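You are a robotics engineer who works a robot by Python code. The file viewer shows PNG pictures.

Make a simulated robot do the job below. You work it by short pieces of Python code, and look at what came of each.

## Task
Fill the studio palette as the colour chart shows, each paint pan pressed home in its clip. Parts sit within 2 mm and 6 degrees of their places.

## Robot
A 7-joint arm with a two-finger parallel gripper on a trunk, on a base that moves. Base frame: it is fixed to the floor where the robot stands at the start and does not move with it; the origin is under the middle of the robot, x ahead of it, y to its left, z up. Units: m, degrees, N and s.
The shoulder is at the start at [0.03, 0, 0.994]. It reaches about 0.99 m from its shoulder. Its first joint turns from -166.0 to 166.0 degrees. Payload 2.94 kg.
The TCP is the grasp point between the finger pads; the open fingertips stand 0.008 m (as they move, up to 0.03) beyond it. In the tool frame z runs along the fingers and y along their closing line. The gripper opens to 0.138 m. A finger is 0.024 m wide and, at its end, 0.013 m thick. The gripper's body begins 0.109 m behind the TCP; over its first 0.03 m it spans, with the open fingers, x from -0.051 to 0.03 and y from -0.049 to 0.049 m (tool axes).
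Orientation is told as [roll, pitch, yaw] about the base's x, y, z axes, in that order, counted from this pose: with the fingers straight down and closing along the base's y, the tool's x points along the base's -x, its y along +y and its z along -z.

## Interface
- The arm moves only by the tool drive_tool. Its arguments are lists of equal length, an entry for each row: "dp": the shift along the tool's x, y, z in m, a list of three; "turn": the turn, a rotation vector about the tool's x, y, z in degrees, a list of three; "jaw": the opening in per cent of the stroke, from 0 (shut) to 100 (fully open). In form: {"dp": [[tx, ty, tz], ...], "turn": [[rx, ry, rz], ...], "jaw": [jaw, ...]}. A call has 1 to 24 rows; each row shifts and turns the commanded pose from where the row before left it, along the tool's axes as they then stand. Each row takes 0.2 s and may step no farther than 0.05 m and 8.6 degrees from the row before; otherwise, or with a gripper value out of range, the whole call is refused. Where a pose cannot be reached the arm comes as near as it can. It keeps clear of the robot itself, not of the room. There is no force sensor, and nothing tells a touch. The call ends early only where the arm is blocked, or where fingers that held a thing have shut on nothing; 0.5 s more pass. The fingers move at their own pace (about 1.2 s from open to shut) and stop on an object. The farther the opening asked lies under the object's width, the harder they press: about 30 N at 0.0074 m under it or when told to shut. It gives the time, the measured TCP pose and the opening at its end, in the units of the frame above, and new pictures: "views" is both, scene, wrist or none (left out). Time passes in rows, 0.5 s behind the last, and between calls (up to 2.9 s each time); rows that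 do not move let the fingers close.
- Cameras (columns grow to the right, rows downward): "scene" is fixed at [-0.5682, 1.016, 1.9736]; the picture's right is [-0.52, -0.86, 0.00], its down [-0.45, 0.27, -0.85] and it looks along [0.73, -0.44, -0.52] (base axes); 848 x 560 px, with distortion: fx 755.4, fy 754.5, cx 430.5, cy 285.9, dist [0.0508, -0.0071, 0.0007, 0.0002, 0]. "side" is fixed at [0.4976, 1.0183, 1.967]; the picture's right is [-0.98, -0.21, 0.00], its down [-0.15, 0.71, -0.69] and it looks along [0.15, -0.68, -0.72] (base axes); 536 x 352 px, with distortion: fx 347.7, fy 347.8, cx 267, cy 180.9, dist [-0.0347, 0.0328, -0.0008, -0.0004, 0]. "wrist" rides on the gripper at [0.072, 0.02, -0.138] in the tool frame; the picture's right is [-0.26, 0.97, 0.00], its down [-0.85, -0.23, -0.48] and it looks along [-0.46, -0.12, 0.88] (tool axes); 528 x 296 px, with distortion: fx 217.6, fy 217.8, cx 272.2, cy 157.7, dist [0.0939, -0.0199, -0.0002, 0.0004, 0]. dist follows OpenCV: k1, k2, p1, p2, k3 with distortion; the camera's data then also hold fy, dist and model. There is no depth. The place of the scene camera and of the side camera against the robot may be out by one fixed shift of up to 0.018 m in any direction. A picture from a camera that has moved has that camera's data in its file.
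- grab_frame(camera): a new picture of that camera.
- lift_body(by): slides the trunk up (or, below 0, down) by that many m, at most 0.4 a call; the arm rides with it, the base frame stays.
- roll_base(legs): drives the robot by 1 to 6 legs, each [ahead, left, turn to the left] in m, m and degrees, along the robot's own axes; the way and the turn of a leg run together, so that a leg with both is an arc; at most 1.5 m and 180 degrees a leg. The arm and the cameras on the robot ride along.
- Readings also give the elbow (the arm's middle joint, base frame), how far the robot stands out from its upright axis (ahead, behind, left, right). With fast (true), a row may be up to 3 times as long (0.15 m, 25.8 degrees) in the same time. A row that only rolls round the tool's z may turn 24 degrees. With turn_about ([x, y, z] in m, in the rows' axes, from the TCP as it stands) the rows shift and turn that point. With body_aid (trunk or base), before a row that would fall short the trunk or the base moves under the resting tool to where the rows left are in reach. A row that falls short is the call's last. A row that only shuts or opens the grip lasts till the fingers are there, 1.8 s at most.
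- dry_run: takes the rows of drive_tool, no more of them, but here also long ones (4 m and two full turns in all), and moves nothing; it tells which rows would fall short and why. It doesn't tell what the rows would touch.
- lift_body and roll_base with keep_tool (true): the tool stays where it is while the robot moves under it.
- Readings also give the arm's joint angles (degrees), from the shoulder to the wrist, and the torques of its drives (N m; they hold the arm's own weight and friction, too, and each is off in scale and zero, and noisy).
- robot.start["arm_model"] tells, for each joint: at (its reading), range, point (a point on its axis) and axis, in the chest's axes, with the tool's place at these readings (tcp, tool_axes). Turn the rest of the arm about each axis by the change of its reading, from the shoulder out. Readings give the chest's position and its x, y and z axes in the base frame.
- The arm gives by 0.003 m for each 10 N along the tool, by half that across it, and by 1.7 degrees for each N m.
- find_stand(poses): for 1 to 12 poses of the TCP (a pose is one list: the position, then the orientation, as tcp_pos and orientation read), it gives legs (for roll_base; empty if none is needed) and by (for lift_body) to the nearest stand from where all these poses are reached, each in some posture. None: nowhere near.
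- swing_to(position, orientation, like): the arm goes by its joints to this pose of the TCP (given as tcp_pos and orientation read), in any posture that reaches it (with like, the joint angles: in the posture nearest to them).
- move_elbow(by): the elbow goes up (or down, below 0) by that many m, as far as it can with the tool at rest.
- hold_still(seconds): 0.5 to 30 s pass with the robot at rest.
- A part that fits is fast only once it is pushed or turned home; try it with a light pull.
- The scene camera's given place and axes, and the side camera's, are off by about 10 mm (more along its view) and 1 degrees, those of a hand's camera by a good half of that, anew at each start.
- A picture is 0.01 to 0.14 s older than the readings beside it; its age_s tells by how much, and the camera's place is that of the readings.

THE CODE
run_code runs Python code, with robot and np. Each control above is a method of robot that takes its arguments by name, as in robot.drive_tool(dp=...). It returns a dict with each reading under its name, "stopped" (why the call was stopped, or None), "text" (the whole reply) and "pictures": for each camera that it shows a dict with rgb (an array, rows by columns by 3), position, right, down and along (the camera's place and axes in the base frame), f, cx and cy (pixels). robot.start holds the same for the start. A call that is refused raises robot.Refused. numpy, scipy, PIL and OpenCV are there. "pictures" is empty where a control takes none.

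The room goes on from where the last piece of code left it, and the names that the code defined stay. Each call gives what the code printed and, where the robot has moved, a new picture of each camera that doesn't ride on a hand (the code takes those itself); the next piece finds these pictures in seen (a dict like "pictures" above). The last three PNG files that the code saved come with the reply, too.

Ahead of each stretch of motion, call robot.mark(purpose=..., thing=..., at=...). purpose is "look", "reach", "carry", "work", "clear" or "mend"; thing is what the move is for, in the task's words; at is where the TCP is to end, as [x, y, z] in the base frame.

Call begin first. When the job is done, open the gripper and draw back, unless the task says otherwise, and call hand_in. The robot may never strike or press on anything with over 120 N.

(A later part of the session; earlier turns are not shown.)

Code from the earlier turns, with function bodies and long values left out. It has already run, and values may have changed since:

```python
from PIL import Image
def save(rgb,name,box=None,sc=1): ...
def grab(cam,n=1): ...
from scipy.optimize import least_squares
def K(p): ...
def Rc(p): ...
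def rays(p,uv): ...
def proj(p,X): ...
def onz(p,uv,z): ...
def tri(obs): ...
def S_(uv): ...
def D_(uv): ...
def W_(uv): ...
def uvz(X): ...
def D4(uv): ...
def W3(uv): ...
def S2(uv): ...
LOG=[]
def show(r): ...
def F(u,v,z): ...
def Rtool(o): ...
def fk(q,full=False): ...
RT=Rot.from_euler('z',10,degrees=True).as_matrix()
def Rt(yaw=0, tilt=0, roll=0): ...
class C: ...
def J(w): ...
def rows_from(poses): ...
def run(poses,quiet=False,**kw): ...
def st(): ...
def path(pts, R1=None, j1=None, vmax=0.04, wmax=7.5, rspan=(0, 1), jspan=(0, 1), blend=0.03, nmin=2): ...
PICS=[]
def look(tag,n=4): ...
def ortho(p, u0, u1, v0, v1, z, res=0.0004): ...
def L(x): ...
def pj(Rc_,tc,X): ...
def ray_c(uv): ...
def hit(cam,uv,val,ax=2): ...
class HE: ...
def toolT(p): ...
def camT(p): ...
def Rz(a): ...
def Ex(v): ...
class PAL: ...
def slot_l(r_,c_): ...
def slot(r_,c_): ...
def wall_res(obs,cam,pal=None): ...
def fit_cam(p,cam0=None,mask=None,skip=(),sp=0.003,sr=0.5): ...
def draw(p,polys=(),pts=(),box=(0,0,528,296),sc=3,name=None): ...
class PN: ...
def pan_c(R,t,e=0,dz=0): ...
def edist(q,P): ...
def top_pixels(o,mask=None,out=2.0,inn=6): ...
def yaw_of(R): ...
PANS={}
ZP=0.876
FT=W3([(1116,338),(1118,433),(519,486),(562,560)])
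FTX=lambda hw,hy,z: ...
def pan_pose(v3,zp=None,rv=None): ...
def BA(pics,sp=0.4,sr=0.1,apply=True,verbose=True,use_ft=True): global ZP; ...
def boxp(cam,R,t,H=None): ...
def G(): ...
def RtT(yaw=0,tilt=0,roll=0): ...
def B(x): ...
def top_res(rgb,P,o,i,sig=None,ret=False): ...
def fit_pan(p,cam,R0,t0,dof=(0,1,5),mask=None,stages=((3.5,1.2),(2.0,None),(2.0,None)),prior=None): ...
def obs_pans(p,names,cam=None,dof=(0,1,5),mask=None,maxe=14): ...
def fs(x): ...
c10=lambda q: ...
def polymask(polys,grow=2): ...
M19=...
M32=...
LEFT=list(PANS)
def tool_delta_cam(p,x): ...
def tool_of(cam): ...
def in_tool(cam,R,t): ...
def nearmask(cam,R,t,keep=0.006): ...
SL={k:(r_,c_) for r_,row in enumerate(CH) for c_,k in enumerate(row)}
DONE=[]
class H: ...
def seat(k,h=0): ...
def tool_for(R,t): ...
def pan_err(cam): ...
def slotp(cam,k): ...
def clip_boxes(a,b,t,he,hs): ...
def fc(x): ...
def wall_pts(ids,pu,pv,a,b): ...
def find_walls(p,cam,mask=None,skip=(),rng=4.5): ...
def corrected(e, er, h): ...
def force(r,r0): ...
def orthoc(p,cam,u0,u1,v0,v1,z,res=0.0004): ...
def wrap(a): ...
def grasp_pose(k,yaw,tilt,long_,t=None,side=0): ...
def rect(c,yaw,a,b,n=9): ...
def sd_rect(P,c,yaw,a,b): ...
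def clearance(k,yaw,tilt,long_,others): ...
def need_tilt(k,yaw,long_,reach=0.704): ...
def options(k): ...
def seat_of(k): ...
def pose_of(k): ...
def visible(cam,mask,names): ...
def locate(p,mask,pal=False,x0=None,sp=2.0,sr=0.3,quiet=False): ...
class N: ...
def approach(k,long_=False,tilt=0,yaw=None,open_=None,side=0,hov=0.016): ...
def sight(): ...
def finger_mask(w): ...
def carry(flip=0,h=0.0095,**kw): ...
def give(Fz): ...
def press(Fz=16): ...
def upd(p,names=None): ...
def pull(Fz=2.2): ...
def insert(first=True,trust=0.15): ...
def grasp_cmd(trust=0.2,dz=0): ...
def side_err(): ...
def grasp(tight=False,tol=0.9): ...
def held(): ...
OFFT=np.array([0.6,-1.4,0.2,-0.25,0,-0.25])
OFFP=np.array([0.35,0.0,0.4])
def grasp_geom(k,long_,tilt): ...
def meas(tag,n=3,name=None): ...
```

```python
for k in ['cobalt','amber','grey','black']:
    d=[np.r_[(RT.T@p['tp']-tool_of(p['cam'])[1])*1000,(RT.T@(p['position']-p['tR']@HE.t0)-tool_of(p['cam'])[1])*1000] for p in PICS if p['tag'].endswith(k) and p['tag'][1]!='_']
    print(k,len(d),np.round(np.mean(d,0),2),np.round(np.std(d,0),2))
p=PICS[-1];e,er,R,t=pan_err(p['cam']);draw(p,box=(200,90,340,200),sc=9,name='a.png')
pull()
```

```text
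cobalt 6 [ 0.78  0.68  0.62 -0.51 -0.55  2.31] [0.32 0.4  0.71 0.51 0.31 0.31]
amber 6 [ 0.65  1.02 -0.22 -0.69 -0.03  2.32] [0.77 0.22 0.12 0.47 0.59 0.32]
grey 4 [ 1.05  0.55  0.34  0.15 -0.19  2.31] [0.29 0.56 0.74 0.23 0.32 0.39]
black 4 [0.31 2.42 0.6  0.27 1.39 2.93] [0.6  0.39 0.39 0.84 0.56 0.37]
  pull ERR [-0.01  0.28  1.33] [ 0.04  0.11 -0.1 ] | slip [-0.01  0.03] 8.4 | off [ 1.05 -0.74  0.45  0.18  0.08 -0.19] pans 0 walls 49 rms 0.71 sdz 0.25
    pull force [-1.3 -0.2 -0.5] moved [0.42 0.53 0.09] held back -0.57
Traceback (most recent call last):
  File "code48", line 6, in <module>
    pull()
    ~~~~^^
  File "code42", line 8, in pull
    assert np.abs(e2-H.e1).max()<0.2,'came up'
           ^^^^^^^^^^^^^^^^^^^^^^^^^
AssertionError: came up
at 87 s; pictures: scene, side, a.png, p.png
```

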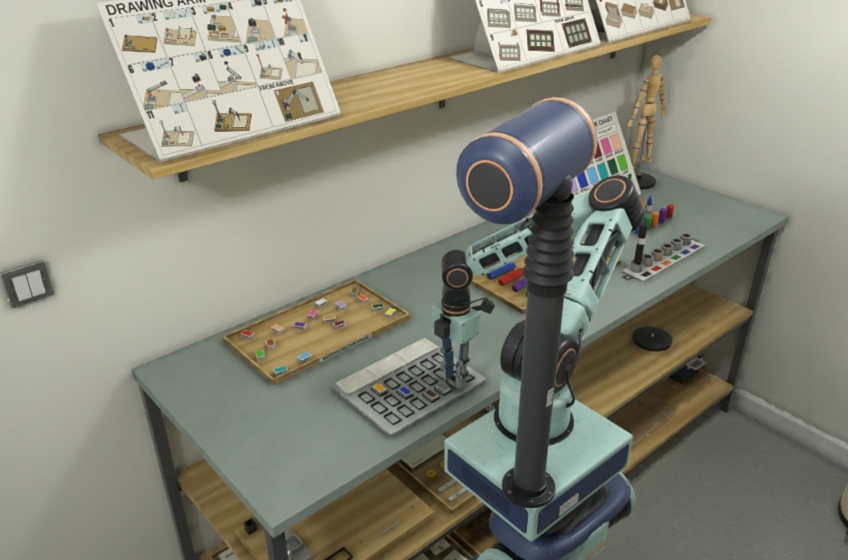

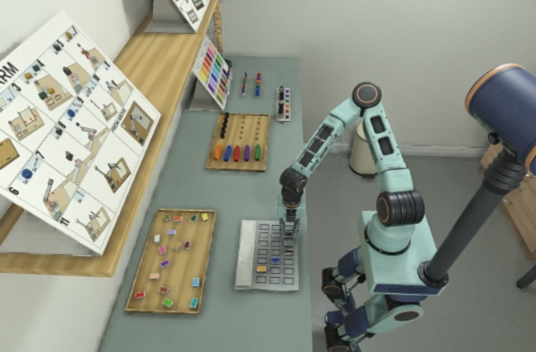

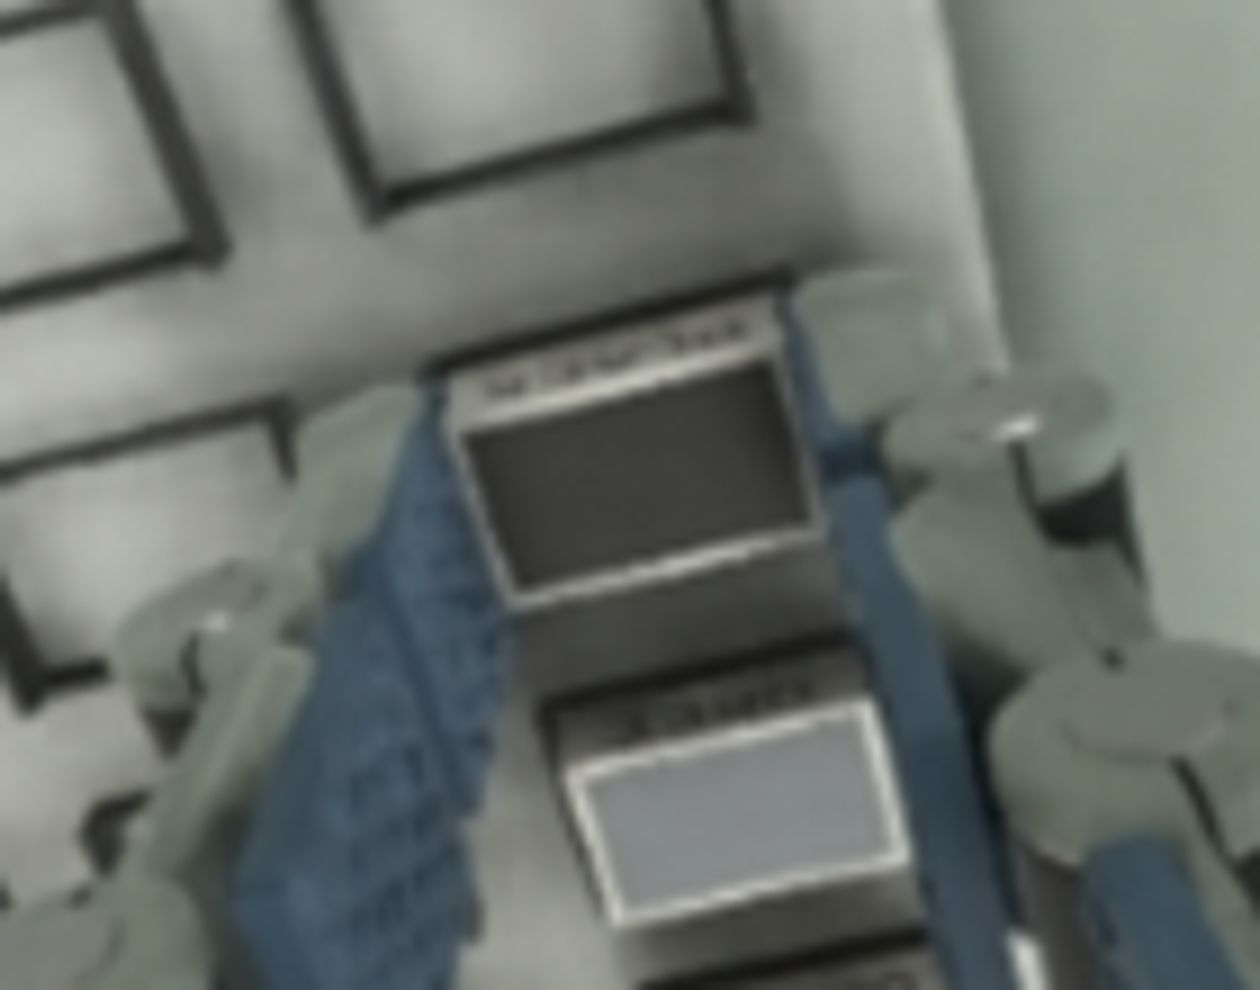

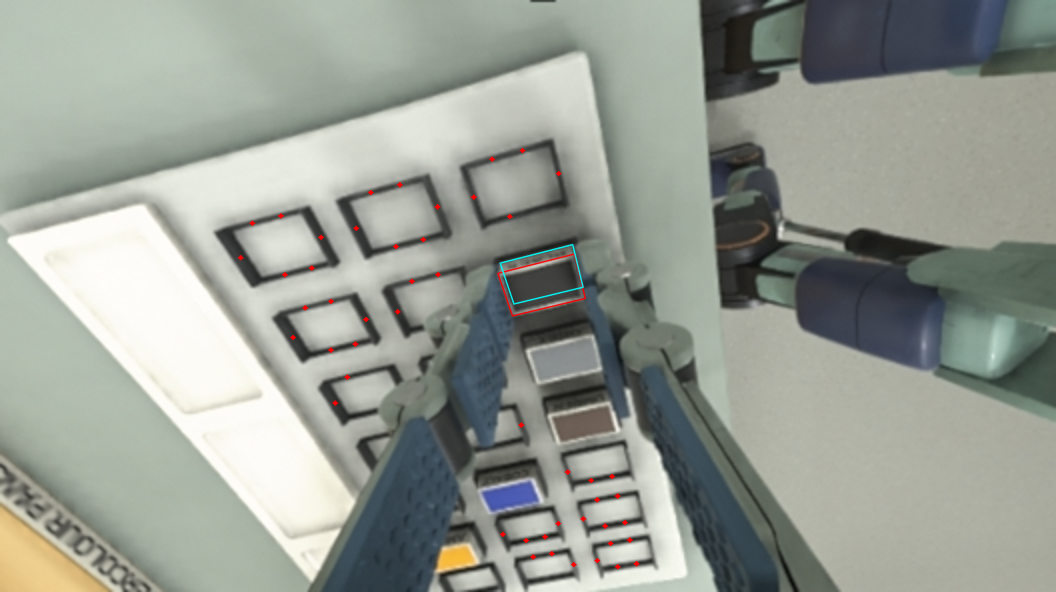

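```python
sel=[p for p in PICS if p['tag'].split('_')[0] in('pal1','pal2','tray1','h','g','over','mouth','p')]
sel=[p for p in sel if p['tag'] not in('p_umber2','mouth')]
import copy
keep=(HE.t.copy(),HE.R.copy(),dict(PAL.__dict__),ZP,copy.deepcopy(PANS))
def restore():
    global ZP
    HE.t,HE.R=keep[0].copy(),keep[1].copy()
    for k in['c','R','rv','pu','pv','a','b']:setattr(PAL,k,keep[2][k])
    ZP=keep[3];PANS.update(copy.deepcopy(keep[4]))
BA(sel,sp=0.7,sr=0.15,verbose=False,use_ft=False)
d=ray_c(c10([(468,430),(559,682)]))@HE.R.T;d/=d[:,2:];dep=-HE.t[0]/d[:,0].mean();print('tip depth from cam',dep,'width',(d[0,0]-d[1,0])*dep,'old',0.03-keep[0][2])
d=ray_c(FT)@HE.R.T;d/=d[:,2:];dep=-HE.t[0]/d[:,0].mean();print('open',dep,HE.t+d*dep)
restore()
```

```text
HE [-3.2021 -1.7349 -1.9469 -0.4265  0.2099 -0.3579] sd [0.4211 0.4326 5.5223 0.0695 0.0651 0.0807]
pal [664.2779 244.344  868.6274   0.0246   0.004    0.1851  47.1323  37.1897  16.3795  10.8934 874.4115] sd [0.3509 0.3492 5.5379 0.0675 0.0592 0.071  0.1304 0.1012 0.0471 0.031  5.54  ]
ft [12.     69.      8.      1.0029]
tip depth from cam 0.16286343235911724 width 0.023629416399439235 old 0.1604173203988276
open 0.14085789946425686 [[ 0.0115  0.0709  0.0009]
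 [-0.0117  0.0704  0.0009]
 [ 0.0115 -0.0706  0.0009]
 [-0.0113 -0.0702  0.0009]]
at 87 s; pictures: none, as the robot has not moved
```

```python
TIP=0.0322
robot.mark(purpose='mend',thing='black paint pan',at=L(C.p+[0,0,0.0013]))
jr=J(0.0342);p0=C.p.copy()
run([(p0,C.R,jr),(p0+[0,0,0.0013],C.R,jr),(p0+[0,0,0.0013],C.R,jr),(p0+[0,0,0.0013],C.R,0)])
p=look('regrip',3);cam=locate(p,H.mask,pal=True,x0=H.x)
R,t=seat('black');R2,t2,x,e,col=fit_pan(p,cam,R,t,dof=(0,1),mask=H.mask);print(x,e)
H.t=in_tool(cam,R,t2)[1];H.t[1]=-0.0002;print(H.t);H.x=p['x']
meas('over',name='p.png');
```

```text
t 88.2 cmd [0.6176 0.1709 0.8976] err mm [1.3 0.8 0.1] deg [ 0.05 -0.05 -0.02] w 0.03 q [80.0, 61.0, 77.5, 136.3, -76.9, 61.2, -40.3] tq [-0.73, -11.53, 7.42, -2.21, -0.05, 0.05, 0.03] chest z 1.1641 []
regrip off [ 0.72 -1.3   0.58  0.23  0.06 -0.16] pans 0 walls 51 rms 0.70 sdz 0.25
[ 0.4879 -0.5108] 8.305175160227627
[-0.0006 -0.0002  0.0285]
  over ERR [-0.31  0.52  0.03] [ 0.07  0.1  -0.08] | slip [0.18 0.  ] 8.2 | off [ 0.72 -1.29  0.62  0.21  0.08 -0.16] pans 0 walls 51 rms 0.70 sdz 0.25
at 88 s; pictures: scene, side, p.png
```

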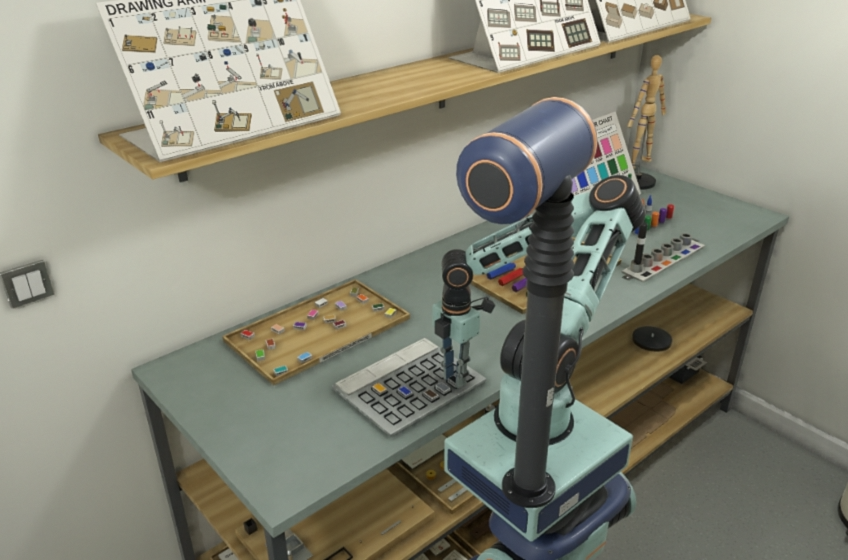

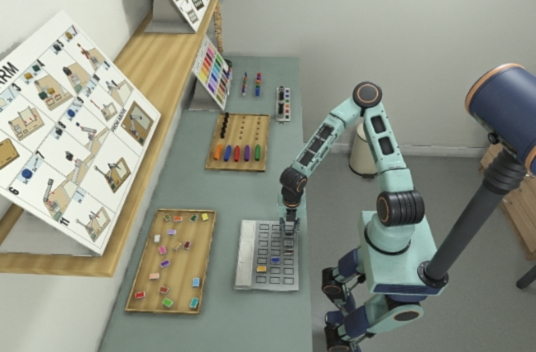

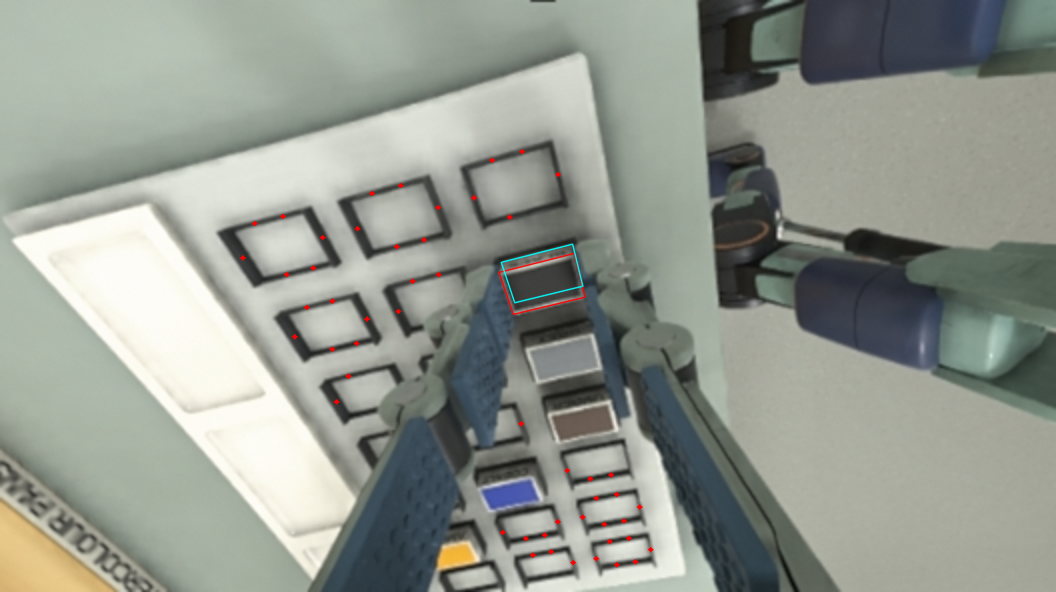

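```python
def press(Fz=19):
    e,er=H.e,H.er;H.rfree=C.r
    ps_,R_=corrected(e*[.5,.6,1],er*0,0);H.ps=ps_
    robot.mark(purpose='work',thing=H.k+' paint pan',at=L(ps_))
    run([(ps_+[0,0,h/1000],R_,0) for h in(2.2,0.4) if h<e[2]]+[(ps_+give(-Fz*.5),R_,0),(ps_+give(-Fz),R_,0)],quiet=True)
    H.e1,_=meas('press');f1=force(C.r,H.rfree);print('    press force',np.round(f1,1))
    assert abs(H.e1[2])<0.8 and np.abs(H.e1[:2]).max()<0.4,'not seated'
    pull()
press()
```

```text
press ERR [-0.25  0.44 -1.29] [ 0.03  0.02 -0.08] | slip [-0.02  0.01] 7.9 | off [ 0.59 -1.04  5.03  0.17 -0.   -0.17] pans 0 walls 51 rms 0.79 sdz 0.25
    press force [-1.9 -0.2 12.7]
Traceback (most recent call last):
  File "code51", line 10, in <module>
    press()
    ~~~~~^^
  File "code51", line 8, in press
    assert abs(H.e1[2])<0.8 and np.abs(H.e1[:2]).max()<0.4,'not seated'
           ^^^^^^^^^^^^^^^^^^^^^^^^^^^^^^^^^^^^^^^^^^^^^^^
AssertionError: not seated
at 89 s; pictures: scene, side
```

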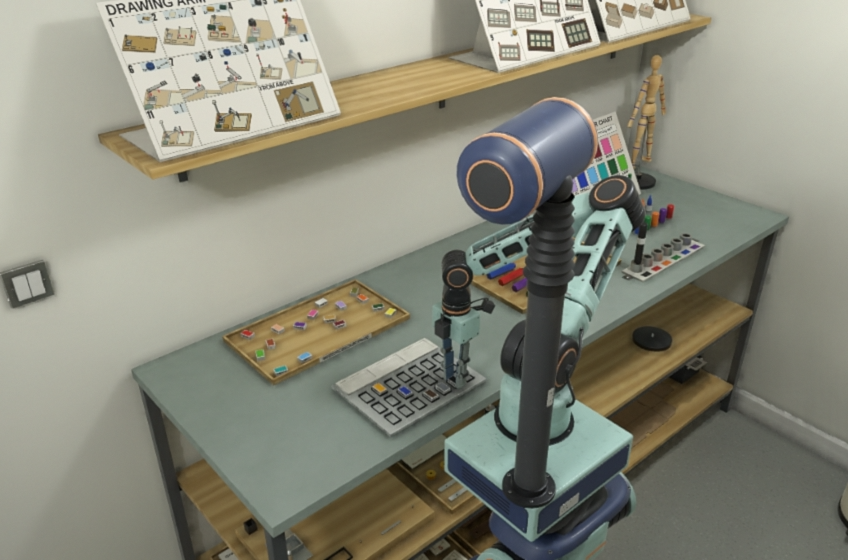

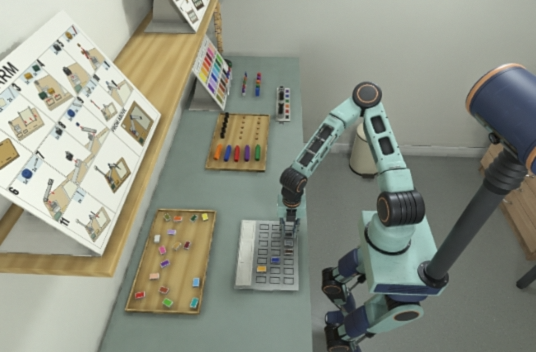

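```python
bl=[p for p in PICS if p['tag'].endswith('black') or p['tag']=='regrip']
print([p['tag'] for p in bl])
ims=[draw(bl[i],box=(240,112,304,166),sc=9) for i in (1,5,6,7,9)]
Image.fromarray(np.vstack([np.hstack(ims[:3]),np.hstack(ims[3:]+[ims[0]*0])])).save('a.png')
H.t=HE.t+(H.t-HE.t)*(0.0272-HE.t[2])/(H.t[2]-HE.t[2]);H.t[1]=-0.0002;H.ps=H.ps-[0,0,0.0013]
run([(H.ps+give(-20),C.R,0)],quiet=True)
H.e1,_=meas('press');print(force(C.r,H.rfree))
pull()
```

```text
['h_black', 'g_black', 'over_black', 'mouth_black', 'mouth_black', 'press_black', 'pull_black', 'regrip', 'over_black', 'press_black']
  press ERR [-0.24 -0.13  0.07] [-0.01  0.05 -0.08] | slip [ 0.11 -0.01] 6.8 | off [ 0.61 -1.01  6.65  0.13  0.03 -0.17] pans 0 walls 50 rms 0.72 sdz 0.25
[-2.0318 -0.6459 16.1789]
  pull ERR [ 0.06 -0.72  2.2 ] [ 0.11  0.18 -0.1 ] | slip [ 0.12 -0.03] 7.3 | off [ 0.96 -1.66  2.05  0.25  0.15 -0.18] pans 0 walls 48 rms 0.73 sdz 0.27
    pull force [-0.8  0.3 -1. ] moved [ 0.3  -0.6   2.13] held back 1.43
Traceback (most recent call last):
  File "code52", line 9, in <module>
    pull()
    ~~~~^^
  File "code42", line 8, in pull
    assert np.abs(e2-H.e1).max()<0.2,'came up'
           ^^^^^^^^^^^^^^^^^^^^^^^^^
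AssertionError: came up
at 91 s; pictures: scene, side, a.png, p.png
```

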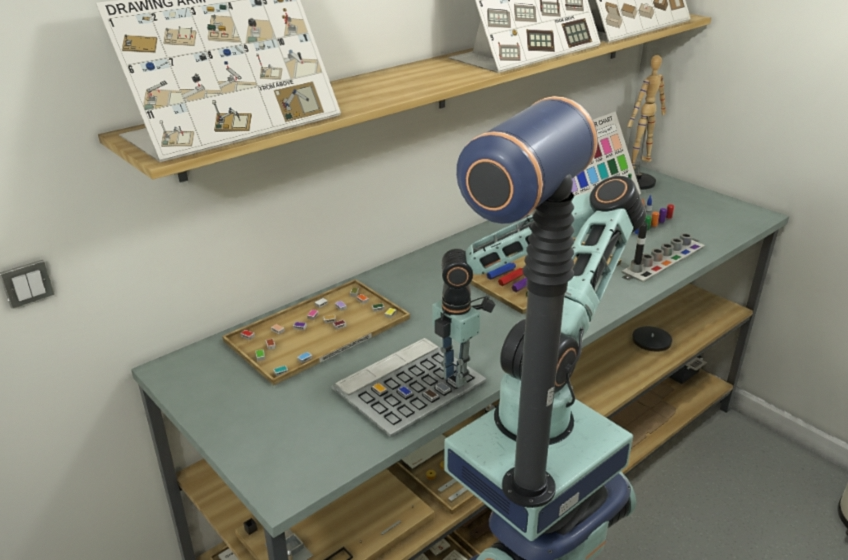

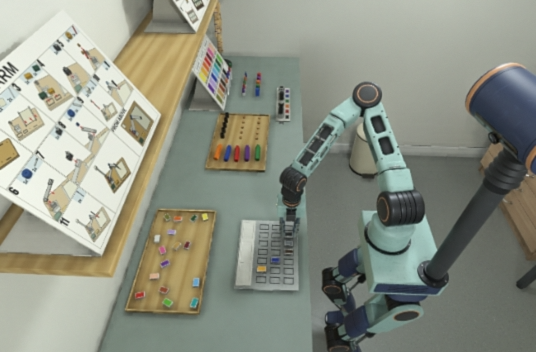

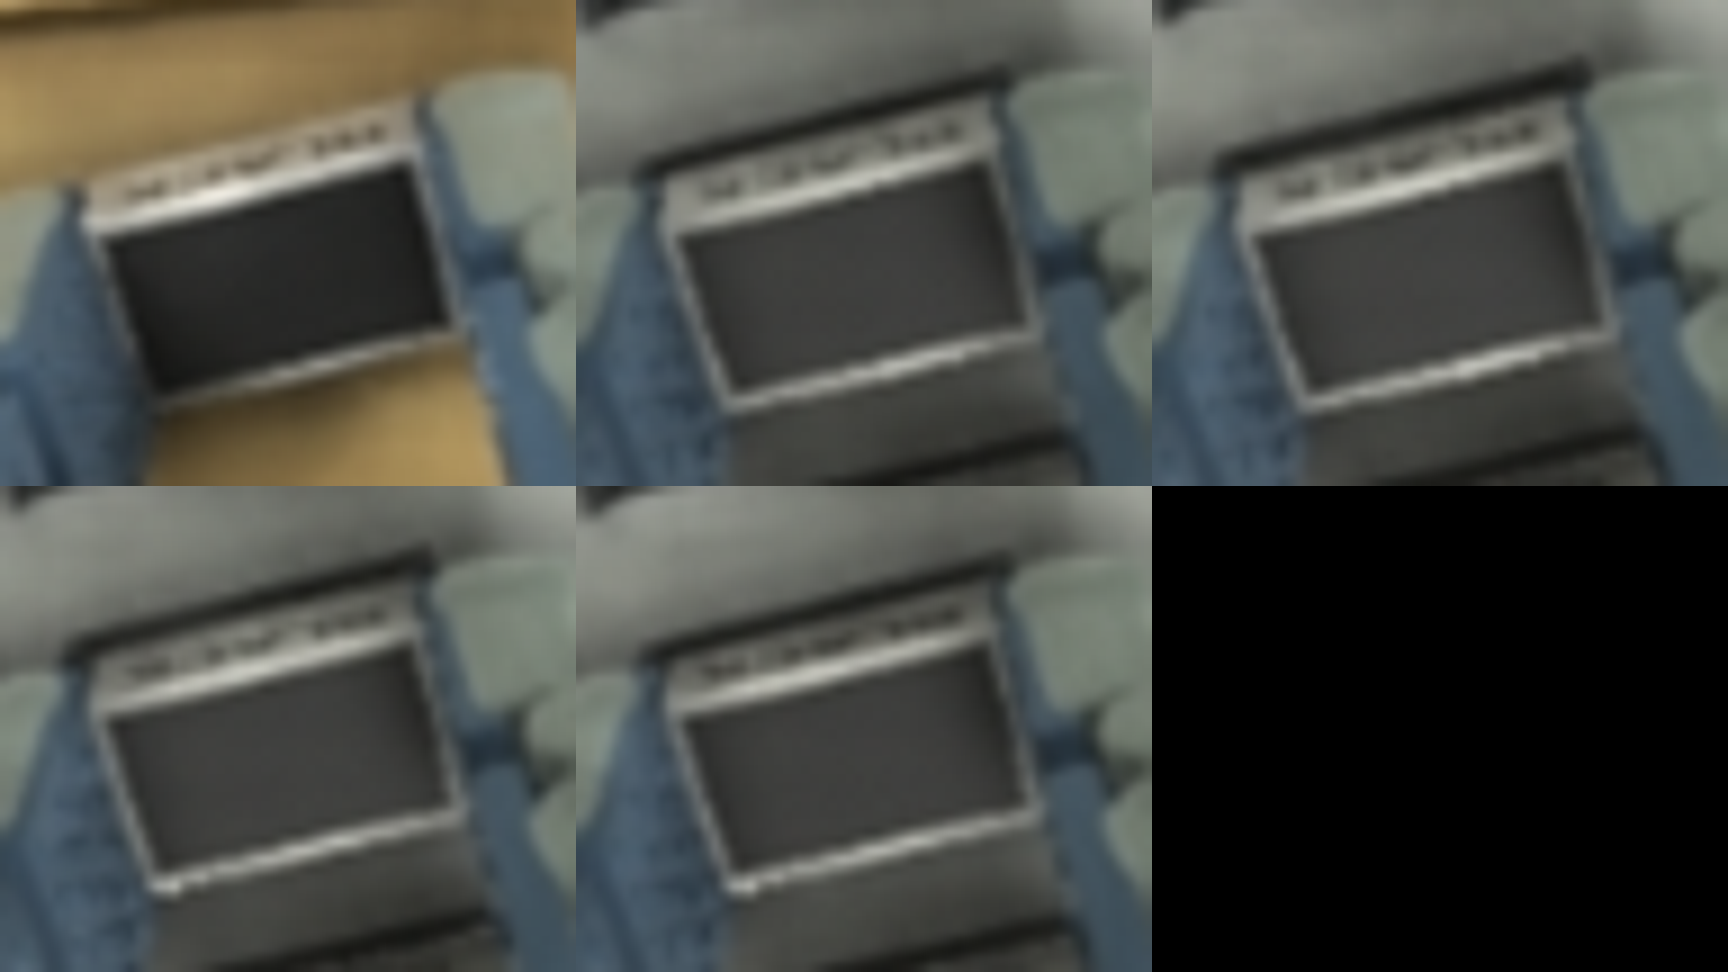

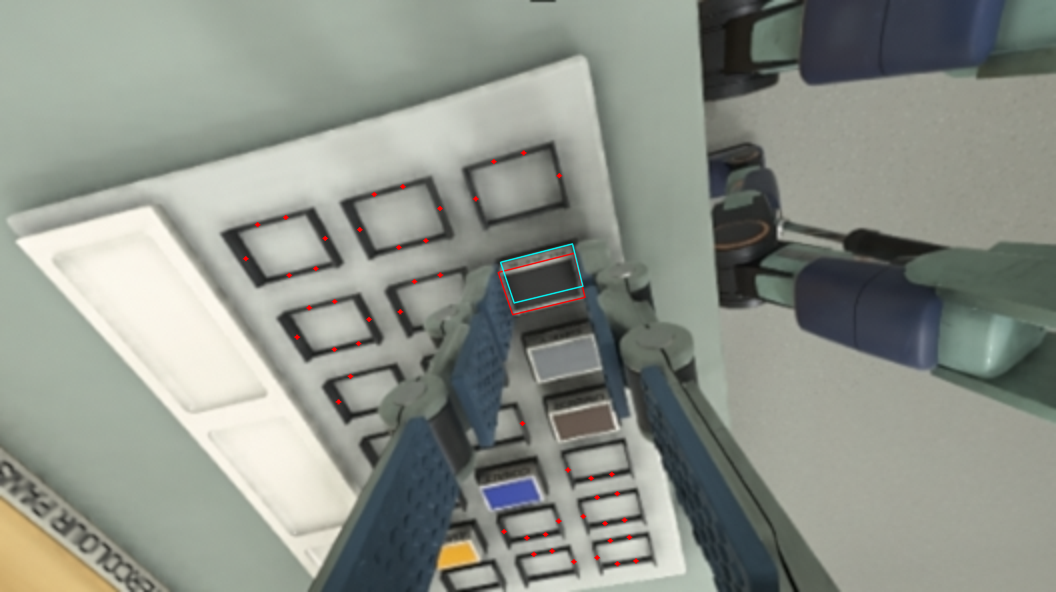

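```python
def wall_cam(p):
    x0=p['x'];f=lambda x:np.r_[(x-x0)[:3]/2,(x-x0)[3:]/.3,wall_res(p['wobs'],tool_delta_cam(p,x))/0.2]
    return tool_delta_cam(p,least_squares(f,x0,loss='soft_l1').x)
order=['umber','cobalt','amber','grey','black']
for p in PICS:
    tg=p['tag'].split('_')
    if tg[0] in('over','pull') and len(tg)>1:
        cam=wall_cam(p);m=M32 if tg[1]=='black' else M19;s_=''
        for k in order[:order.index(tg[1])]:
            R,t,x,e,col=fit_pan(p,cam,*seat_of(k),mask=m);s_+=' %s %s (%.0f)'%(k,np.round(x,2),e)
        print(p['tag'],s_)
for l in LOG[-12:]:print(l[3]['time_s'],l[3]['width'],l[3]['chest position'],l[3]['joint torques'])
```

```text
over_cobalt  umber [-0.28 -0.05  0.23] (9)
pull_cobalt  umber [-0.24 -0.03  0.31] (10)
over_amber  umber [-0.36 -0.11  0.39] (9) cobalt [-0.31 -0.1   0.17] (9)
pull_amber  umber [-0.35 -0.14  0.35] (10) cobalt [-0.31 -0.1   0.19] (10)
pull_amber  umber [-0.34 -0.13  0.34] (10) cobalt [-0.31 -0.1   0.2 ] (10)
over_grey  umber [-0.03 -0.07  0.32] (10) cobalt [-0.02 -0.2  -0.03] (7) amber [ 0.06 -0.22 -0.04] (7)
pull_grey  umber [0.02 0.   0.37] (10) cobalt [-0.03 -0.14  0.11] (7) amber [ 0.09 -0.16  0.23] (7)
over_black  umber [-0.36 -0.26  0.28] (7) cobalt [-0.23 -0.56  0.58] (7) amber [-0.04 -0.03 -0.78] (11) grey [-0.34 -0.16 -0.11] (7)
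pull_black  umber [-0.29 -0.26  0.22] (8) cobalt [-0.21 -0.51  0.88] (8) amber [-0.08 -0.07  0.32] (10) grey [-0.27 -0.14 -0.25] (7)
over_black  umber [-0.29 -0.25  0.08] (8) cobalt [-0.19 -0.62  0.94] (8) amber [-0.13 -0.24 -0.38] (10) grey [-0.3  -0.16 -0.07] (7)
pull_black  umber [-0.32 -0.28  0.17] (8) cobalt [-0.21 -0.61  0.52] (8) amber [-0.05 -0.24 -0.68] (10) grey [-0.31 -0.19 -0.22] (7)
75.5 0.0228 [0.2239, 0.3072, 1.165] [-0.94, -10.24, 5.14, -3.58, -0.03, 0.05, 0.01]
78.3 0.0386 [0.224, 0.3071, 1.1647] [-0.35, -22.24, 7.8, -4.1, -0.1, -0.07, 0.04]
80.0 0.03 [0.2241, 0.3072, 1.1647] [-0.37, -21.88, 7.78, -4.02, -0.05, -0.02, 0.06]
83.4 0.03 [0.2243, 0.307, 1.1644] [-0.93, -11.9, 7.53, -2.3, -0.03, -0.01, 0.04]
84.2 0.03 [0.2241, 0.3072, 1.1643] [-0.24, -11.28, 7.41, -2.07, -0.15, -0.1, 0.04]
85.0 0.03 [0.224, 0.3072, 1.1644] [-0.78, -11.24, 7.01, -2.02, -0.12, -0.05, 0.07]
85.9 0.03 [0.2228, 0.3073, 1.1646] [-1.76, -8.67, 2.99, -1.05, -0.48, -1.04, 0.02]
86.9 0.03 [0.224, 0.3082, 1.1638] [-0.83, -11.01, 7.58, -2.77, -0.27, -0.31, 0.02]
88.2 0.03 [0.224, 0.3082, 1.1641] [-0.73, -11.53, 7.42, -2.21, -0.05, 0.05, 0.03]
88.8 0.03 [0.2225, 0.307, 1.1654] [-1.4, -10.46, 4.33, -1.92, -0.36, -0.42, 0.08]
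89.1 0.03 [0.2224, 0.3069, 1.1653] [-1.57, -9.59, 3.58, -1.7, -0.28, -0.5, 0.08]
90.8 0.03 [0.2237, 0.3071, 1.1656] [-0.28, -12.34, 7.77, -2.37, -0.32, -0.16, 0.08]
at 91 s; pictures: none, as the robot has not moved
```

```python
robot.mark(purpose='mend',thing='black paint pan',at=L(C.p))
xm=np.array([0.8,-1.2,0.9]);Q,s_=tool_for(*seat('black',0.0015))
p_=B(s_-xm/1000+[-0.0002,-0.0001,0]);jr=J(0.0345)
run([(p_,C.R,0),(p_,C.R,jr),(p_,C.R,jr),(p_,C.R,jr)])
p=look('regrip',3);cam=locate(p,finger_mask(p['w'])|M32,pal=True,x0=H.x)
R,t=seat('black');R2,t2,x,e,col=fit_pan(p,cam,R,t,mask=finger_mask(p['w']));print(x,e,in_tool(cam,R2,t2)[1])
draw(p,boxp(cam,R2,t2)[:1],box=(200,90,340,200),sc=8,name='a.png');
```

```text
t 92.5 cmd [0.6175 0.1708 0.8974] err mm [1.9 0.7 1.2] deg [ 0.05 -0.05 -0.02] w 0.0341 q [80.1, 61.6, 77.6, 136.2, -77.3, 61.6, -40.3] tq [-0.87, -11.23, 7.17, -2.43, -0.1, -0.08, 0.05] chest z 1.1655 []
regrip off [ 1.07 -1.83  0.81  0.18  0.11 -0.18] pans 0 walls 52 rms 0.73 sdz 0.25
[ 0.0222 -0.1125 -0.1689] 8.506687942218988 [-0.0009 -0.0002  0.0286]
at 93 s; pictures: scene, side, a.png
```

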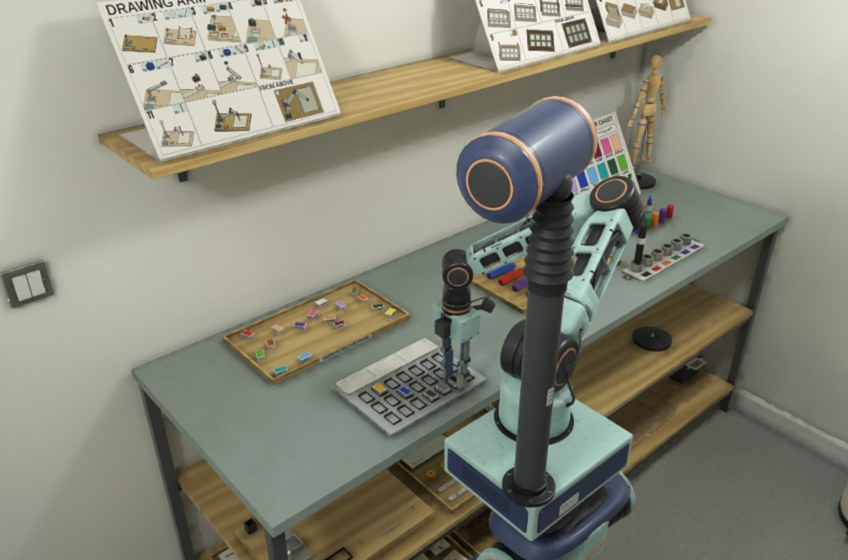

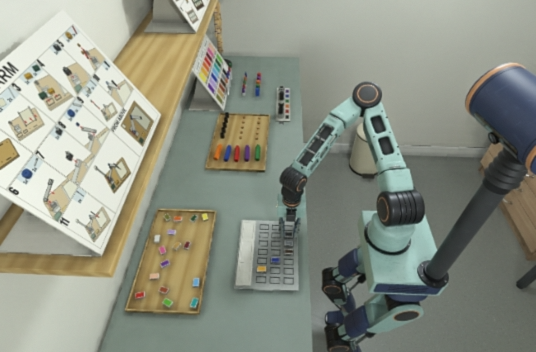

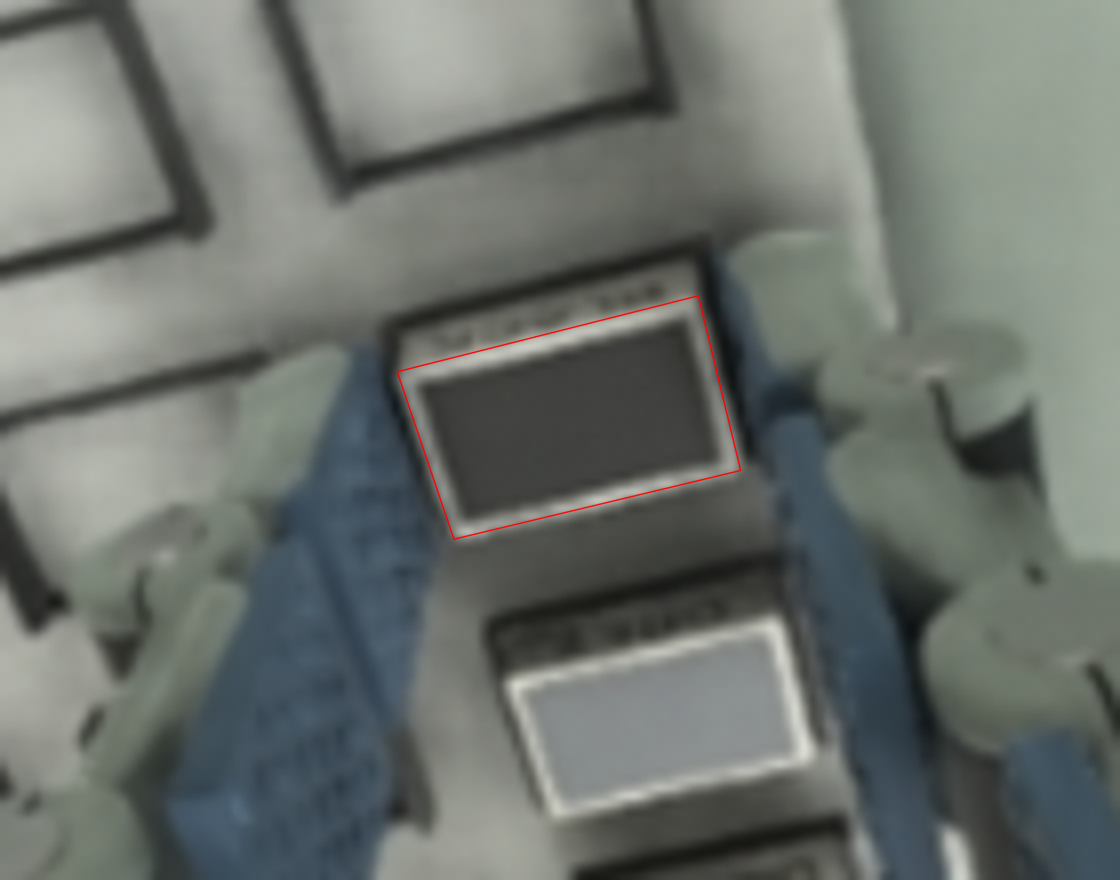

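```python
tw=hit(cam,pj(*cam,t2),t2[2]+0.0014)[0]
p_=C.p+[0,0,0.0013]
run([(p_,C.R,C.jaw),(p_,C.R,C.jaw),(p_,C.R,0)])
p=look('regrip',3);cam=locate(p,H.mask,pal=True,x0=H.x)
R2,t2,x,e,col=fit_pan(p,cam,R,tw,dof=(0,1),mask=H.mask);print(x,e)
H.t=in_tool(cam,R,t2)[1];H.t[1]=-0.0002;print(H.t);H.x=p['x']
assert 0.0279<H.t[2]<0.0295
run(path([C.p+[0,0,0.0075]],vmax=0.006))
meas('over',name='p.png');
```

```text
t 93.6 cmd [0.6175 0.1708 0.8987] err mm [1.9 0.7 2.9] deg [ 0.05 -0.05 -0.02] w 0.0303 q [80.2, 61.4, 77.9, 136.2, -76.9, 61.7, -40.4] tq [-0.62, -11.46, 7.44, -2.43, -0.11, 0.03, 0.0] chest z 1.1655 []
regrip off [ 0.99 -1.68  1.46  0.21  0.13 -0.17] pans 0 walls 50 rms 0.71 sdz 0.26
[0.0157 0.0899] 7.380492384951952
[ 0.     -0.0002  0.0292]
t 94.7 cmd [0.6175 0.1708 0.9062] err mm [2.  2.5 1.9] deg [ 0.05 -0.05 -0.02] w 0.0303 q [80.5, 60.7, 79.1, 136.2, -75.6, 62.1, -40.7] tq [-0.93, -11.84, 7.31, -2.96, 0.02, 0.08, 0.01] chest z 1.1655 []
  over ERR [-0.02  1.11  8.53] [ 0.02  0.1  -0.09] | slip [ 0.1  -0.04] 8.2 | off [ 1.02  0.04  1.09  0.17  0.08 -0.17] pans 0 walls 54 rms 0.71 sdz 0.25
at 95 s; pictures: scene, side, p.png
```

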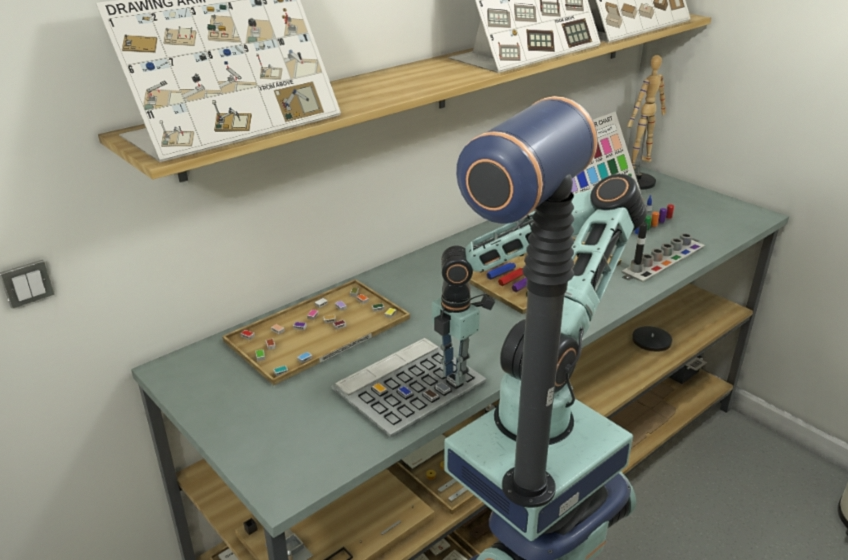

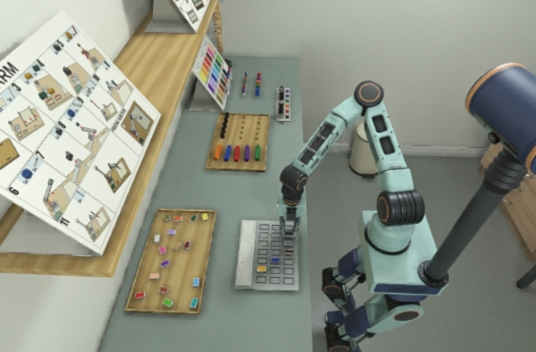

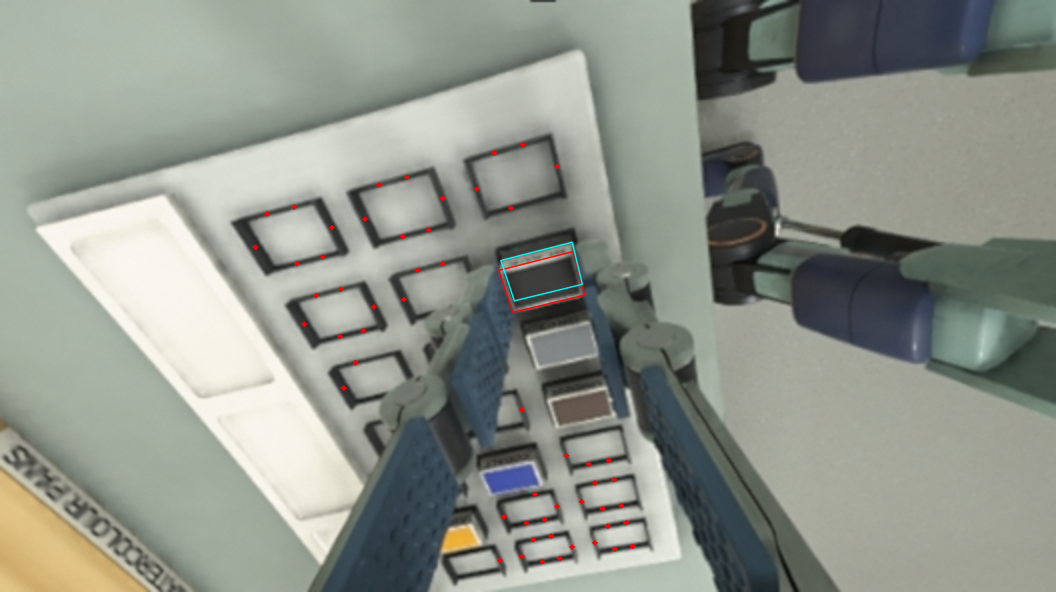

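```python
def press(Fz=19):
    e,er=H.e,H.er;H.rfree=C.r
    ps_,R_=corrected(e*[.5,.6,1],er*0,0);H.ps=ps_
    robot.mark(purpose='work',thing=H.k+' paint pan',at=L(ps_))
    run([(ps_+[0,0,h/1000],R_,0) for h in(2.2,0.4) if h<e[2]]+[(ps_+give(-Fz*.5),R_,0),(ps_+give(-Fz),R_,0)],quiet=True)
    H.e1,_=meas('press');f1=force(C.r,H.rfree);print('    press force',np.round(f1,1))
    assert abs(H.e1[2])<0.8 and np.abs(H.e1[:2]).max()<0.45,'not seated'
OFFP0=OFFP.copy();OFFP=np.array([0.95,-0.9,1.0])
insert()
```

```text
mouth ERR [-0.38 -0.53  3.25] [ 0.1   0.12 -0.11] | slip [0.01 0.03] 8.5 | off [ 0.64 -1.34  0.97  0.04  0.04 -0.18] pans 0 walls 53 rms 0.76 sdz 0.26
  press ERR [-0.23 -0.13  0.18] [ 0.01  0.08 -0.07] | slip [-0.    0.04] 7.3 | off [ 0.58 -1.22  6.85 -0.05  0.01 -0.13] pans 0 walls 52 rms 0.73 sdz 0.25
    press force [-2.1 -0.6 18.4]
at 97 s; pictures: scene, side
```

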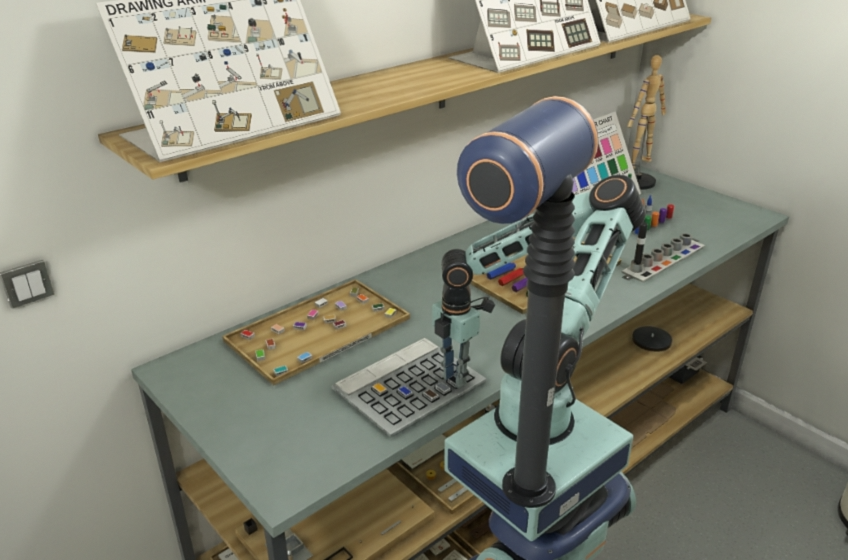

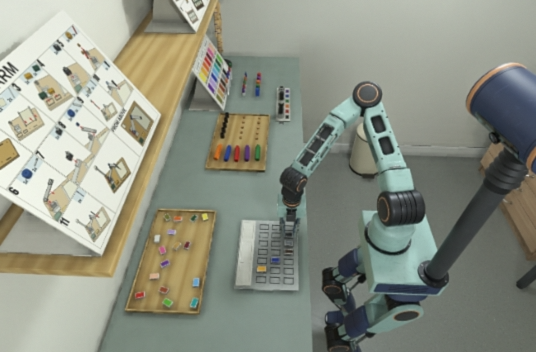

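```python
pull.__defaults__=(1.3,)
def release():
    k=H.k;p_=H.ps+[0,0,H.e1[2]/1000]+give(-2.5);jr=J((0.0302 if H.long else 0.0193)+0.0042)
    robot.mark(purpose='clear',thing=k+' paint pan',at=L(p_+[0,0,0.012]))
    run([(p_,C.R,jr)]*3,quiet=True)
    p=look('rel_'+k,3);m=finger_mask(p['w']);cam=locate(p,m|H.mask,pal=True,x0=H.x,quiet=True)
    R,t,x,e,col=fit_pan(p,cam,*seat_of(k),mask=m)
    print('  released',k,'w',p['w'],'pan off seat',np.round(x,2),round(e,1),p['info'])
    assert p['w']>(0.0325 if H.long else 0.0215) and np.abs(x[:2]).max()<0.55
    DONE.append(k);H.k=None
def approach(k,long_=False,tilt=0,yaw=None,open_=None,side=0,hov=0.016,**kw):
    y0=PANS[k][2]+90*long_;y=wrap(2*y0)/2 if yaw is None else y0+180*round((yaw-y0)/180)
    N.k,N.long,N.tilt,N.dyaw,N.side=k,long_,tilt,y-PANS[k][2],side
    N.open=open_ or (0.039 if long_ else 0.029)
    Q,g=grasp_pose(k,y,tilt,long_,side=side);g=g-OFFT[:3]/1000;cur=uvz(C.p)
    assert H.k is None
    robot.mark(purpose='reach',thing=k+' paint pan',at=L(B(g)))
    ps=path([B(cur+[0,0,0.05]),B(g+[0,0,0.045]),B(g+[0,0,hov])],B(Q),J(N.open),rspan=(0.06,0.88),jspan=(0.2,0.25),blend=0.05)
    d=robot.dry_run(**rows_from(ps))['text']
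    if 'every row' not in d and not kw: print(d);raise RuntimeError('reach')
    run(ps,**kw)
    return sight()
pull();release()
OFFP=OFFP0.copy()
for k in LEFT:print(k,SL[k],options(k))
```

```text
pull ERR [-0.22 -0.16  0.25] [ 0.05  0.16 -0.1 ] | slip [-0.    0.04] 7.0 | off [ 0.63 -1.26  0.64 -0.01  0.08 -0.17] pans 0 walls 51 rms 0.71 sdz 0.25
    pull force [-0.5 -0.  -1. ] moved [ 0.01 -0.03  0.07] held back -0.32
  released black w 0.0341 pan off seat [-0.23 -0.07 -0.15] 7.0 off [ 0.73 -1.2   0.88 -0.02  0.08 -0.15] pans 0 walls 49 rms 0.73 sdz 0.25
scarlet (0, 3) [('short', 18, 24.5, [('back', 11.5), ('back', 2.2)])]
leaf (1, 6) [('short', -24, 8.0, [('left', -0.8), ('sienna', 9.4)]), ('long', 66, 10.0, [('left', 0.5), ('sienna', 9.1)])]
sienna (2, 2) [('short', -21, 10.5, [('leaf', 10.3), ('peach', 28.7)]), ('long', 69, 18.5, [('leaf', 7.3), ('peach', 25.9)])]
peach (0, 6) [('short', 10, 16.0, [('sienna', 23.7), ('violet', 14.9)])]
teal (1, 4) [('short', 78, 0.0, [('front', -7.9), ('left', 17.7)]), ('long', -12, 0.0, [('left', -2.6), ('front', -1.2)])]
sky (1, 3) [('short', -87, 0.0, [('front', 31.7), ('front', -0.3)]), ('long', 3, 0.0, [('front', 9.5), ('front', 11.3)]), ('short', 93, 0.0, [('front', -0.3), ('front', 31.7)])]
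violet (1, 0) [('short', 36, 12.0, [('peach', 18.9), ('rose', 19.7)]), ('long', -54, 22.0, [('peach', 18.5), ('rose', 29.2)])]
rose (0, 5) [('short', -59, 34.0, [('back', 31.3), ('ochre', 10.9)]), ('long', 31, 17.5, [('violet', 19.4), ('white', 13.6)])]
white (2, 6) [('long', 7, 22.5, [('back', 14.1), ('back', 9.3)])]
ochre (2, 1) [('short', 63, 13.0, [('wine', 2.0), ('rose', 17.8)]), ('long', -27, 5.5, [('rose', 10.9), ('wine', 8.4)])]
wine (0, 4) [('short', 79, 0.0, [('ochre', 32.7), ('ochre', 0.7)]), ('long', -11, 0.0, [('ochre', 14.9), ('ochre', 18.6)])]
lilac (1, 1) [('short', -5, 12.5, [('white', 21.9), ('orange', 31.7)])]
olive (2, 0) [('short', -50, 29.5, [('back', 14.4), ('orange', 5.9)])]
orange (0, 2) [('short', 1, 12.5, [('olive', 14.8), ('olive', 15.2)])]
forest (1, 5) [('short', 66, 3.0, [('lemon', 9.4), ('right', 12.9)]), ('long', -24, 0.5, [('orange', 25.5), ('right', 2.8)])]
lemon (0, 0) [('short', -67, 0.0, [('forest', 3.5), ('right', 5.7)]), ('long', 23, 0.0, [('front', 13.4), ('right', -5.2)])]
at 98 s; pictures: scene, side, p.png
```

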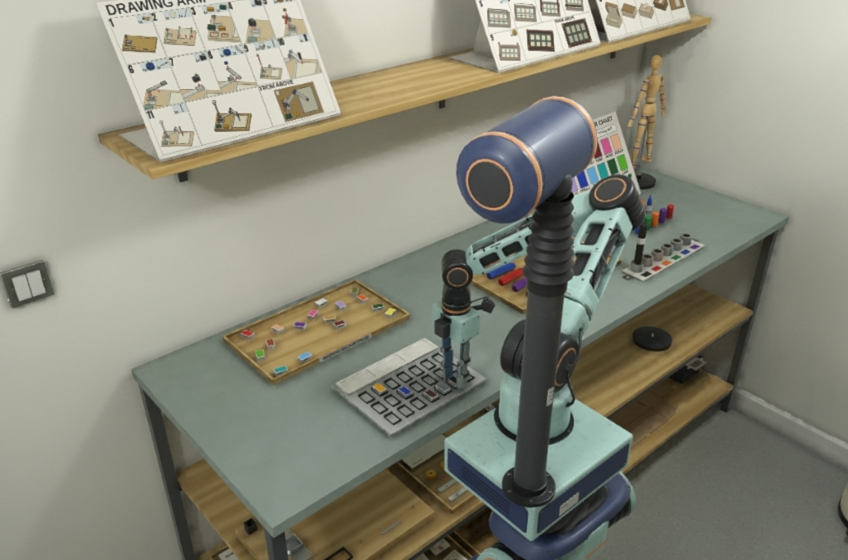

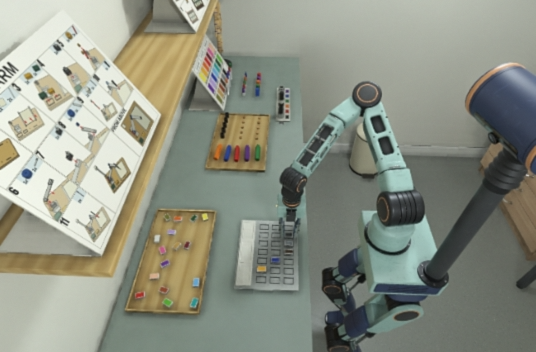

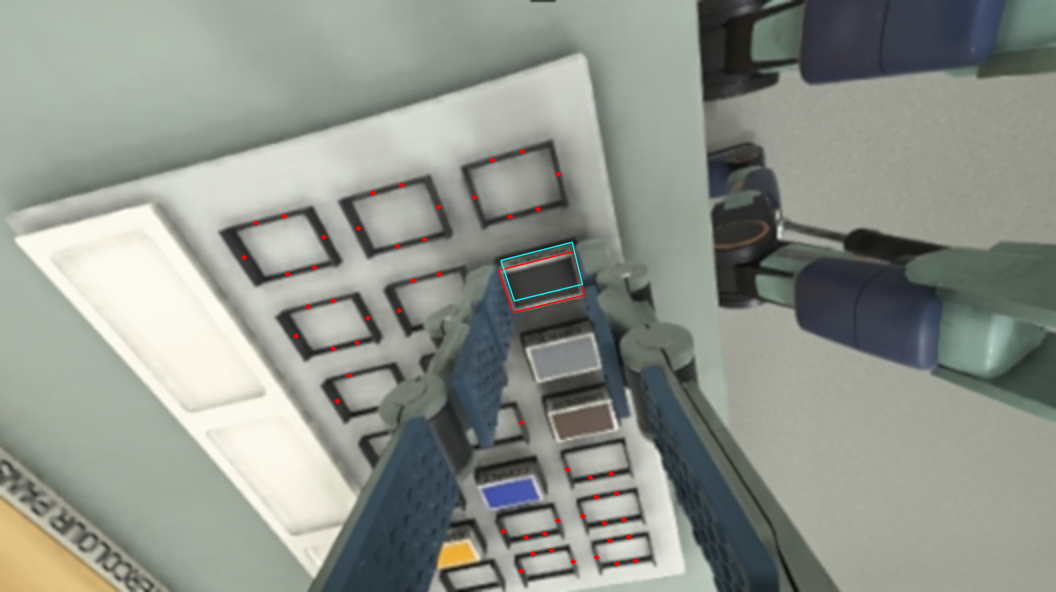

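```python
HE.t=HE.t+[0.0012,0,-0.0022];dW=np.array([-0.0012,0,0.0022]);TIP=0.030
PAL.c=PAL.c+dW;ZP+=dW[2]
for k in PANS:PANS[k]=PANS[k]+[dW[0],0,0]
for p in PICS:
    for key in('cam','bacam'):
        if key in p:p[key]=(p[key][0],p[key][1]+dW)
def grasp_geom(k,long_,tilt):
    depth=0.0036 if long_ else 0.0065
    if tilt>0.5: depth=min(0.0040 if long_ else 0.0073,depth+0.012*np.sin(np.radians(tilt)))
    span=min(0.024*np.cos(np.radians(tilt)),depth/np.tan(np.radians(max(tilt,.01))))
    back=span/2 if tilt<=0.5 else min(span/2,span/2-depth*np.tan(np.radians(tilt))/2)-(0.001 if tilt>5 else 0)
    return depth,back
OFFT=np.array([0.7,-1.0,0.2,-0.25,0,-0.25])
approach('sky',long_=True)
grasp()
```

```text
t 102.1 cmd [0.9314 0.3784 0.9095] err mm [3.  0.9 2.7] deg [-0.16 -0.13 -0.06] w 0.0387 q [16.1, 70.8, 59.1, 63.6, -58.0, 73.3, 34.5] tq [-0.61, -22.22, 7.36, -4.36, -0.1, -0.08, 0.06] chest z 1.1664 []
h_sky off [ 1.86 -0.95  1.   -0.22 -0.23 -0.34] pans 5 walls 0 rms 0.52 sdz 0.31
   target sky [ 0.13  0.17 -0.01] 7.4 [ 98. 154. 190.]
g_sky off [ 0.5  -0.9  -0.79 -0.17  0.03 -0.45] pans 3 walls 0 rms 0.52 sdz 0.32
   held sky w 0.0299 fit shift [0.58 0.15] 10.0 in tool [-0.31 -0.05 25.25] corner depth 4.74
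at 104 s; pictures: scene, side, h.png, g.png
```

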